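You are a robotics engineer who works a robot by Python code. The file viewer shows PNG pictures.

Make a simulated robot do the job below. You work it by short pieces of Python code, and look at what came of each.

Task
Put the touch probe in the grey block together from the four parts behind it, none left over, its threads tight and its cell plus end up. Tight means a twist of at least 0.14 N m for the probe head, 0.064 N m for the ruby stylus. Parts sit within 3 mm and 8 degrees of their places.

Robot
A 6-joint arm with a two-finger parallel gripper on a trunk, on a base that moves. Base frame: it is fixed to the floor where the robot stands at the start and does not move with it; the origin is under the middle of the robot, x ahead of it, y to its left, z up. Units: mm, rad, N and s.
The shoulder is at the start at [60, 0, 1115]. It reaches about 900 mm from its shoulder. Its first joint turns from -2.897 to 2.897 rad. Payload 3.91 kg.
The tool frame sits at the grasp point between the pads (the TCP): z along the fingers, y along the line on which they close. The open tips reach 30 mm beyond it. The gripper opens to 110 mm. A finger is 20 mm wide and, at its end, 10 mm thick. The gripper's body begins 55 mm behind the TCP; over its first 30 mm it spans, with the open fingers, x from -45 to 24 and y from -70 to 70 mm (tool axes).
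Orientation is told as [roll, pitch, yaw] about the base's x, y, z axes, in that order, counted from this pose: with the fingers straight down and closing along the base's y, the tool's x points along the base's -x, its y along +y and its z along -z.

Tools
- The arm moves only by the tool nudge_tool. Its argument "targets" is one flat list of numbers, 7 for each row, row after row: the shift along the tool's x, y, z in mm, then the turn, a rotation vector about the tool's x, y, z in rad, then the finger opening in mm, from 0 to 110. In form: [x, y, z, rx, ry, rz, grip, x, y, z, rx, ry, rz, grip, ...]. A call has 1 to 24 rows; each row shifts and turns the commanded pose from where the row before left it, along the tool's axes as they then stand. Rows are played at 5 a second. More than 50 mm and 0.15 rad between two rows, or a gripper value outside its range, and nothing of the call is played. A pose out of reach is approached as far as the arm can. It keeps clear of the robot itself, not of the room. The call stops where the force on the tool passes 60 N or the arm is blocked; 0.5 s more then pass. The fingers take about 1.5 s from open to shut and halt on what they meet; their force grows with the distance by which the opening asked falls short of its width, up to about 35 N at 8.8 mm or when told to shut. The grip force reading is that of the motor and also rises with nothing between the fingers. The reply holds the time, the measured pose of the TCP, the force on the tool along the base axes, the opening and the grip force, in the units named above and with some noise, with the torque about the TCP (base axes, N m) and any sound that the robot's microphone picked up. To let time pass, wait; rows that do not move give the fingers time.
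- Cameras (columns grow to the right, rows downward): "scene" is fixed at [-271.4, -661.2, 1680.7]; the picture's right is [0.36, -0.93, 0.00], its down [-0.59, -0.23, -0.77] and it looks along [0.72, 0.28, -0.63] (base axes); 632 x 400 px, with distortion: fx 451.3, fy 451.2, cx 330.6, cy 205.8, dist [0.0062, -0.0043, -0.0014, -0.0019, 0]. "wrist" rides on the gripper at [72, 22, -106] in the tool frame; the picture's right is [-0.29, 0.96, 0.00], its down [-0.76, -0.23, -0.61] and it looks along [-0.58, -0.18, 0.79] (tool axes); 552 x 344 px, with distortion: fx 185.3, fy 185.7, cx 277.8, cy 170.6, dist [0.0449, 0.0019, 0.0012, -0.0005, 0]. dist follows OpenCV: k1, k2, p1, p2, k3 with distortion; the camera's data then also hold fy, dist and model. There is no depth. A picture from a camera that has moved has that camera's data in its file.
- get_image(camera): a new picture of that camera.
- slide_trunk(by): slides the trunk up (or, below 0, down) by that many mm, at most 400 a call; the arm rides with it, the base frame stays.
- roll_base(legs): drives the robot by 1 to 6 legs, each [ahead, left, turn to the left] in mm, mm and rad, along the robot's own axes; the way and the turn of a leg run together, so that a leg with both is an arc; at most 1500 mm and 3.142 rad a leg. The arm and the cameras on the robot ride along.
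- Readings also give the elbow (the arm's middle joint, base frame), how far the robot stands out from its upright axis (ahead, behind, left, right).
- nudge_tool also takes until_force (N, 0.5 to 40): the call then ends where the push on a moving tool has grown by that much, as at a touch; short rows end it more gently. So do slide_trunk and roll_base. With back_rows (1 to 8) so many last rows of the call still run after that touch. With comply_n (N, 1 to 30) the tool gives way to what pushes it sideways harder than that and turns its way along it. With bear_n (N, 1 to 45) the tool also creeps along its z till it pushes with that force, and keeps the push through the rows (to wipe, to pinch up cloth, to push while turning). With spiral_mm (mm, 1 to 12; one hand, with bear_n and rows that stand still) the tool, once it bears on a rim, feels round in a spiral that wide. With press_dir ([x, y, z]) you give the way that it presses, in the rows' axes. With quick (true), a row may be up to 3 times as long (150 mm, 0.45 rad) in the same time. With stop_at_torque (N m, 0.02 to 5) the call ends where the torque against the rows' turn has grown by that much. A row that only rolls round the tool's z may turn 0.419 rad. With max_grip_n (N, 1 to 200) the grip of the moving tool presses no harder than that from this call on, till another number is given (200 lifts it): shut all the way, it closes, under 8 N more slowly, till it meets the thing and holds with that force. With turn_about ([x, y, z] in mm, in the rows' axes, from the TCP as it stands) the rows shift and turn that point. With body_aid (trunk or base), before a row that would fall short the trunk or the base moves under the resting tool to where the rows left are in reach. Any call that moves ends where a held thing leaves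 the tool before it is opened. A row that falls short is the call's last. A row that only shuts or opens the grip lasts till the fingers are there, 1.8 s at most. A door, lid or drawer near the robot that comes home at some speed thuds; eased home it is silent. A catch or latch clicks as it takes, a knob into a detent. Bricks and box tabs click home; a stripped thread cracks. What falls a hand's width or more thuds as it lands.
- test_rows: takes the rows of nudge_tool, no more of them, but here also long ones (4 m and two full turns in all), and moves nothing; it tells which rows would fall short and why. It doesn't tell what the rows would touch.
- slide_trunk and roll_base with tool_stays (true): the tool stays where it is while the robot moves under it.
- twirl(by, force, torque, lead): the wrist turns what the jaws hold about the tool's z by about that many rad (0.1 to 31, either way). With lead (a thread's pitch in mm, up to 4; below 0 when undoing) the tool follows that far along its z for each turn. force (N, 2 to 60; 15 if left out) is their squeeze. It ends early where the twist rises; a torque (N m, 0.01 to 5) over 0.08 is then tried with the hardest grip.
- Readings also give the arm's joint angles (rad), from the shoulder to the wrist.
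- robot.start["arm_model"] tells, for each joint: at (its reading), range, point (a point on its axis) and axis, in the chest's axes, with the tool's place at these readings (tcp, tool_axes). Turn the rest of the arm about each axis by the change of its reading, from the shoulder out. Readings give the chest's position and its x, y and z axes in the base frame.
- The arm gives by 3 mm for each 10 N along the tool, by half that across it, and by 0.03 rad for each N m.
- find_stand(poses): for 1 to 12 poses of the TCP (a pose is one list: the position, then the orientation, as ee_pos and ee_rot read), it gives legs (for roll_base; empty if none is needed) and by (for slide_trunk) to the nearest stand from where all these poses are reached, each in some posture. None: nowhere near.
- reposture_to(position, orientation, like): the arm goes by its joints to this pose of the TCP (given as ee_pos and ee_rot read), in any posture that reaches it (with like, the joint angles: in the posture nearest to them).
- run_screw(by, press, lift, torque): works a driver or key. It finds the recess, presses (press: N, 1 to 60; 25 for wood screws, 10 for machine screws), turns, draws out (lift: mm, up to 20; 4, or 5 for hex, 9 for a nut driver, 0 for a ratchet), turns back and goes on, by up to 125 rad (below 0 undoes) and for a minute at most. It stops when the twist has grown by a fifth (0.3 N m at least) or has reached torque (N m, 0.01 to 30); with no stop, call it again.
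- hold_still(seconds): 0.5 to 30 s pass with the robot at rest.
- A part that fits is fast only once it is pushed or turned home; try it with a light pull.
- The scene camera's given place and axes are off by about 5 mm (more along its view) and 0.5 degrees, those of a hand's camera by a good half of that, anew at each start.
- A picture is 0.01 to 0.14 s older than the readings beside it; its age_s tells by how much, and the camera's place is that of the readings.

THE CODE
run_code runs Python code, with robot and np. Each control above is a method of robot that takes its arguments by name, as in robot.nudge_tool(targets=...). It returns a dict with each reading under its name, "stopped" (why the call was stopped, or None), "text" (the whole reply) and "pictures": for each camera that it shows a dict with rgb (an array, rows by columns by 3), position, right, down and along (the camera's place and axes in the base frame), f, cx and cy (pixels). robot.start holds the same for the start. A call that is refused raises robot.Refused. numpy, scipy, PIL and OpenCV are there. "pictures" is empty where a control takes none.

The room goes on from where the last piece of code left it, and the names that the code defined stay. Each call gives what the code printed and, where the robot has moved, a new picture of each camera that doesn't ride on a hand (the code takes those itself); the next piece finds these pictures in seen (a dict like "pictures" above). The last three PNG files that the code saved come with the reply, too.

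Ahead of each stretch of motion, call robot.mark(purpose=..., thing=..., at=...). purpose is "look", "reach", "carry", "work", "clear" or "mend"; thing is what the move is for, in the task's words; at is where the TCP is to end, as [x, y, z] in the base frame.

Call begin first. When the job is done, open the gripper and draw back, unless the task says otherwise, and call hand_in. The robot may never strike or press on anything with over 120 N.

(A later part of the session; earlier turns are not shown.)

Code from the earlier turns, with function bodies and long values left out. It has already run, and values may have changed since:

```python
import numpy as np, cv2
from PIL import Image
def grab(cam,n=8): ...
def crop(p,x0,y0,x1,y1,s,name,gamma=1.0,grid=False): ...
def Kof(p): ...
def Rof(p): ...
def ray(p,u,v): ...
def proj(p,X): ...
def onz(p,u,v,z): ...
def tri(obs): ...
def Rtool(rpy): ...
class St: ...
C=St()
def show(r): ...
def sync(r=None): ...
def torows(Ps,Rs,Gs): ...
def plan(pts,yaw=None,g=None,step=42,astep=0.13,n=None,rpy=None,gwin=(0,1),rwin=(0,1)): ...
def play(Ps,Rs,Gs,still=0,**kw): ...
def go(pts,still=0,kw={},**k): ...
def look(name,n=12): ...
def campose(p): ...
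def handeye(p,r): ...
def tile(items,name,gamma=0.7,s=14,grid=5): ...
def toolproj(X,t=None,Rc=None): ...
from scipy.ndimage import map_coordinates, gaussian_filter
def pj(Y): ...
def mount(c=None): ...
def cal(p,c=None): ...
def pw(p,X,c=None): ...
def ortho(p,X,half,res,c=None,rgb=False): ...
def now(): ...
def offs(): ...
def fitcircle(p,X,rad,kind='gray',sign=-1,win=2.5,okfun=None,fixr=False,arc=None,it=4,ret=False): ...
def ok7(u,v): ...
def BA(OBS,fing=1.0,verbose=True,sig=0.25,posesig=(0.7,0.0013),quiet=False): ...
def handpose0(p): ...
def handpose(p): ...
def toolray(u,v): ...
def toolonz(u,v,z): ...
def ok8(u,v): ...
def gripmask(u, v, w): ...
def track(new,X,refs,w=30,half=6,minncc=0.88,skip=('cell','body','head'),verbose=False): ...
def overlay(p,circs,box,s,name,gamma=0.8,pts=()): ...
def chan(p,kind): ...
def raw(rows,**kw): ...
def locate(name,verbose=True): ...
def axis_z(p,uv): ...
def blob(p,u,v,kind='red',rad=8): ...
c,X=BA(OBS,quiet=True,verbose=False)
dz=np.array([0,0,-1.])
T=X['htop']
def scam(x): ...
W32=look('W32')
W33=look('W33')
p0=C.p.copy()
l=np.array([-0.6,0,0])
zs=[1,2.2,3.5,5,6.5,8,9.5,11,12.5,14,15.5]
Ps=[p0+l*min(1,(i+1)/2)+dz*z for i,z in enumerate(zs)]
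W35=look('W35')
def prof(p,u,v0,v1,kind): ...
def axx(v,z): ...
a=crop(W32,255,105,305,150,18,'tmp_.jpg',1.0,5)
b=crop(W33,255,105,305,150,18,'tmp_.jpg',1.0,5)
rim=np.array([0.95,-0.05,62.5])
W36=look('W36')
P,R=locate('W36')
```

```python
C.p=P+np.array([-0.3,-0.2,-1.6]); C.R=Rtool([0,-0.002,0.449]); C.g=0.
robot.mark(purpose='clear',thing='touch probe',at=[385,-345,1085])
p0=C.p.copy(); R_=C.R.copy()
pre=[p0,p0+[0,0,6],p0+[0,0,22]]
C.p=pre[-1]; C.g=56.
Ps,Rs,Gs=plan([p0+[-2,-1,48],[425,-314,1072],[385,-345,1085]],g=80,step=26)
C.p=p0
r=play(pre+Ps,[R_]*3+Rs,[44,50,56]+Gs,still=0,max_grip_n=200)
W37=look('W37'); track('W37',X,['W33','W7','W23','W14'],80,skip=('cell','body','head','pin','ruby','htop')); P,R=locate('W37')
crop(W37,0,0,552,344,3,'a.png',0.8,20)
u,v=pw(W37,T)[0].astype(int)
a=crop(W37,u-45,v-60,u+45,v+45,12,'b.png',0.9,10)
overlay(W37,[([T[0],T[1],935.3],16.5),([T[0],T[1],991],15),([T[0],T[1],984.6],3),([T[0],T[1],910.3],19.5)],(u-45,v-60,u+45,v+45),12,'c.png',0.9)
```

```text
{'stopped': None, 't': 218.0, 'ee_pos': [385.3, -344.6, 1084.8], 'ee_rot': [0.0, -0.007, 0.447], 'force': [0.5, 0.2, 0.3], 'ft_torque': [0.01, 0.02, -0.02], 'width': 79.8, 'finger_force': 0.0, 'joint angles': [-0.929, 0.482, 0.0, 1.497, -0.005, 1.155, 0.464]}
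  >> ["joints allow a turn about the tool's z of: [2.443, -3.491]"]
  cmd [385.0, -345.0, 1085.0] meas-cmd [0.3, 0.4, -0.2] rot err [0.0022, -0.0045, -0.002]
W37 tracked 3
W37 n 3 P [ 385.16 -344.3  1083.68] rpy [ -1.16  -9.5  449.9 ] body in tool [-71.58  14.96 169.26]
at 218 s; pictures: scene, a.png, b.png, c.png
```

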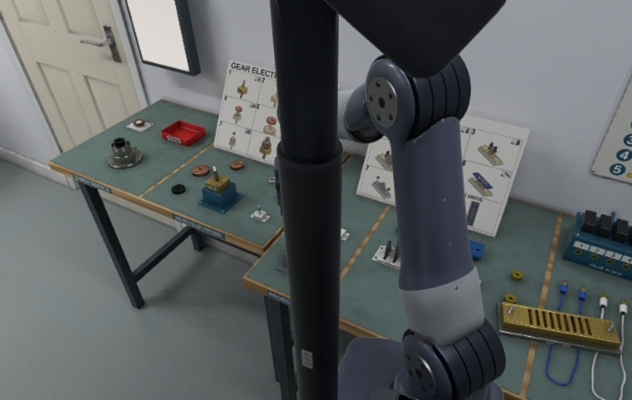

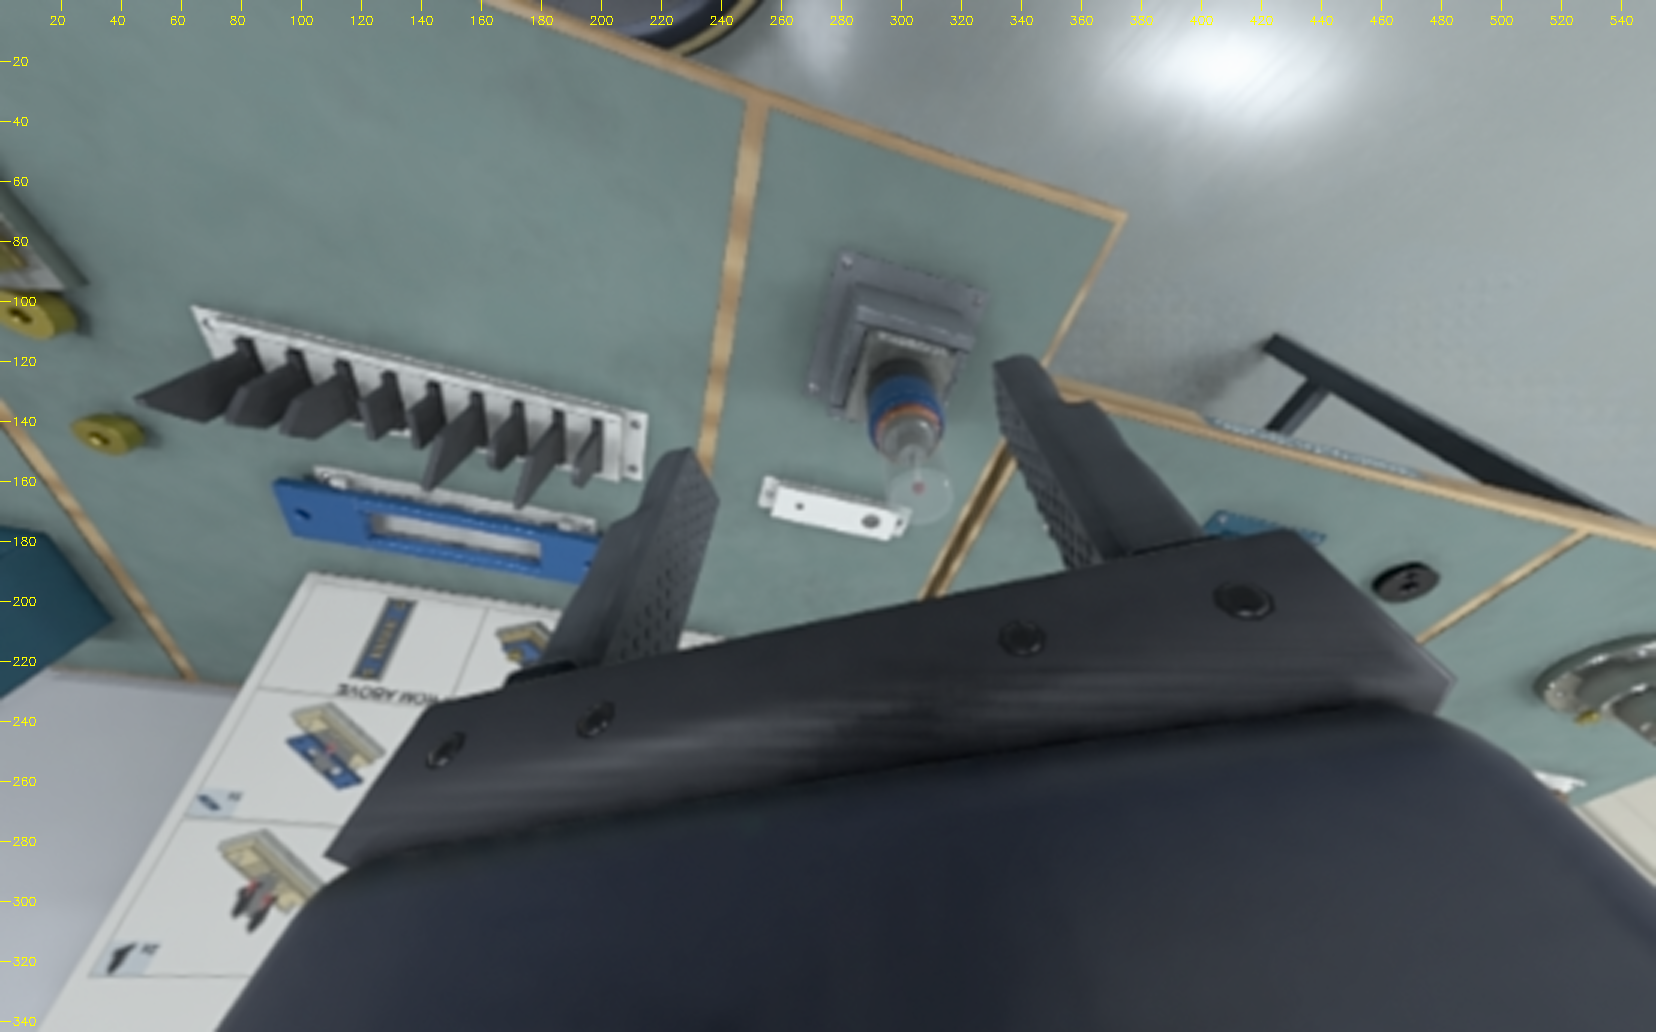

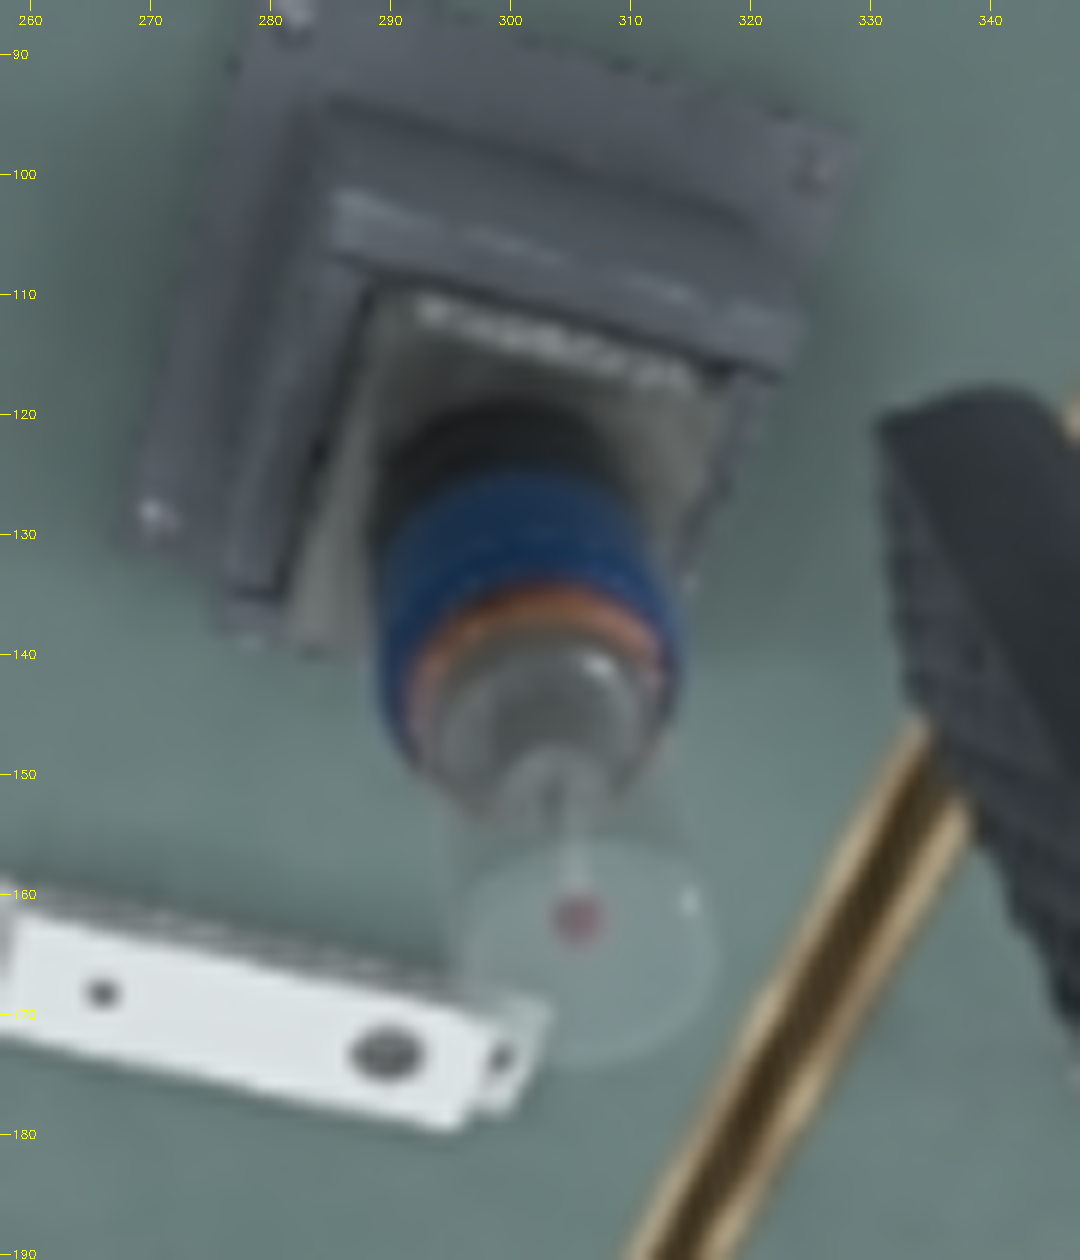

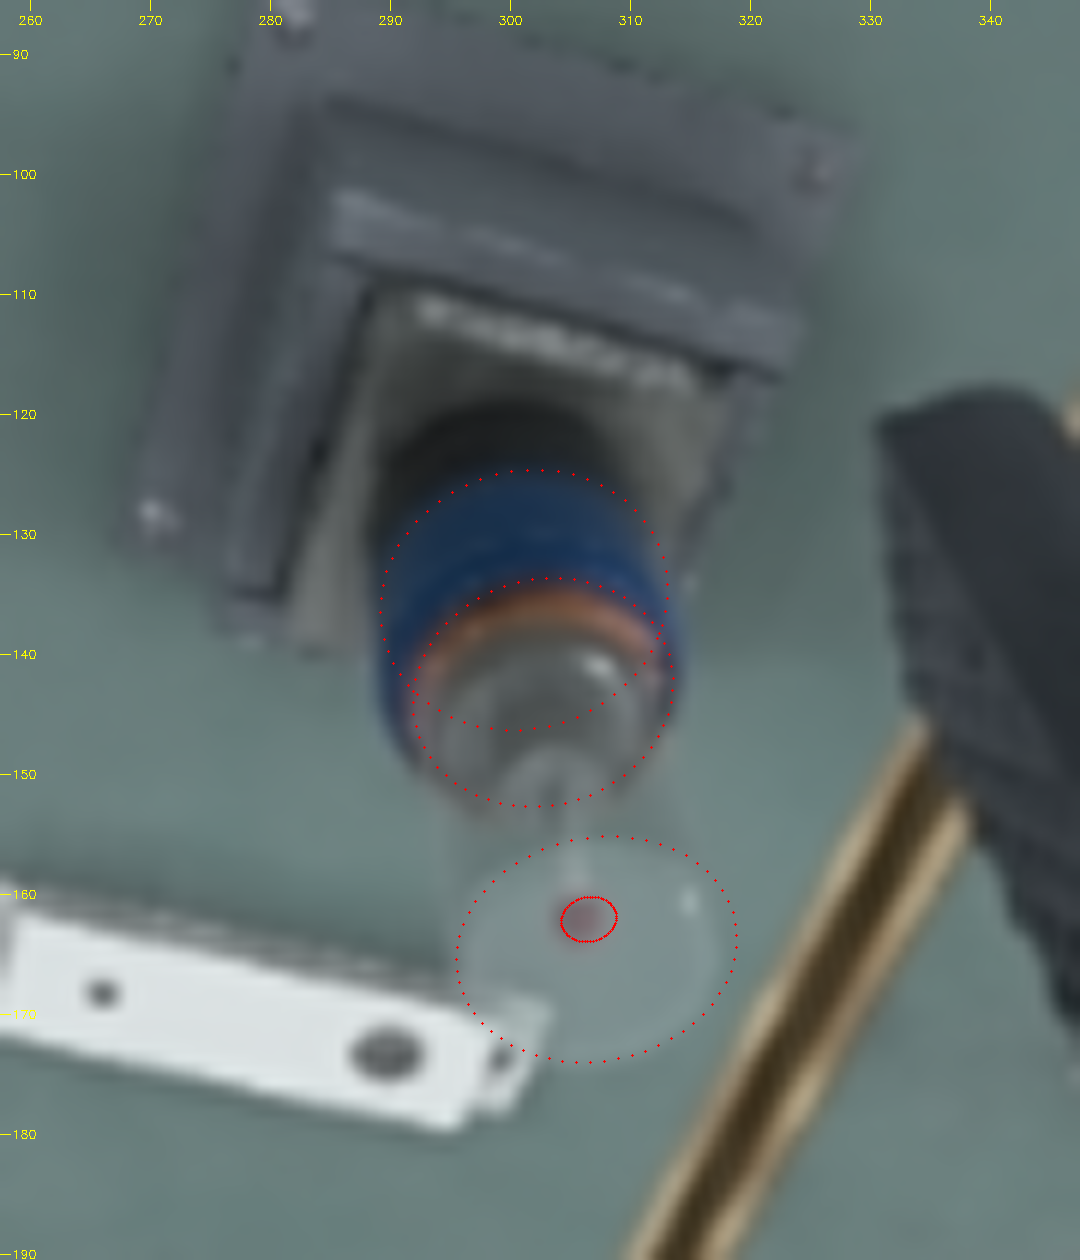

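Request:
hand_in()

```text
Handed in.
```

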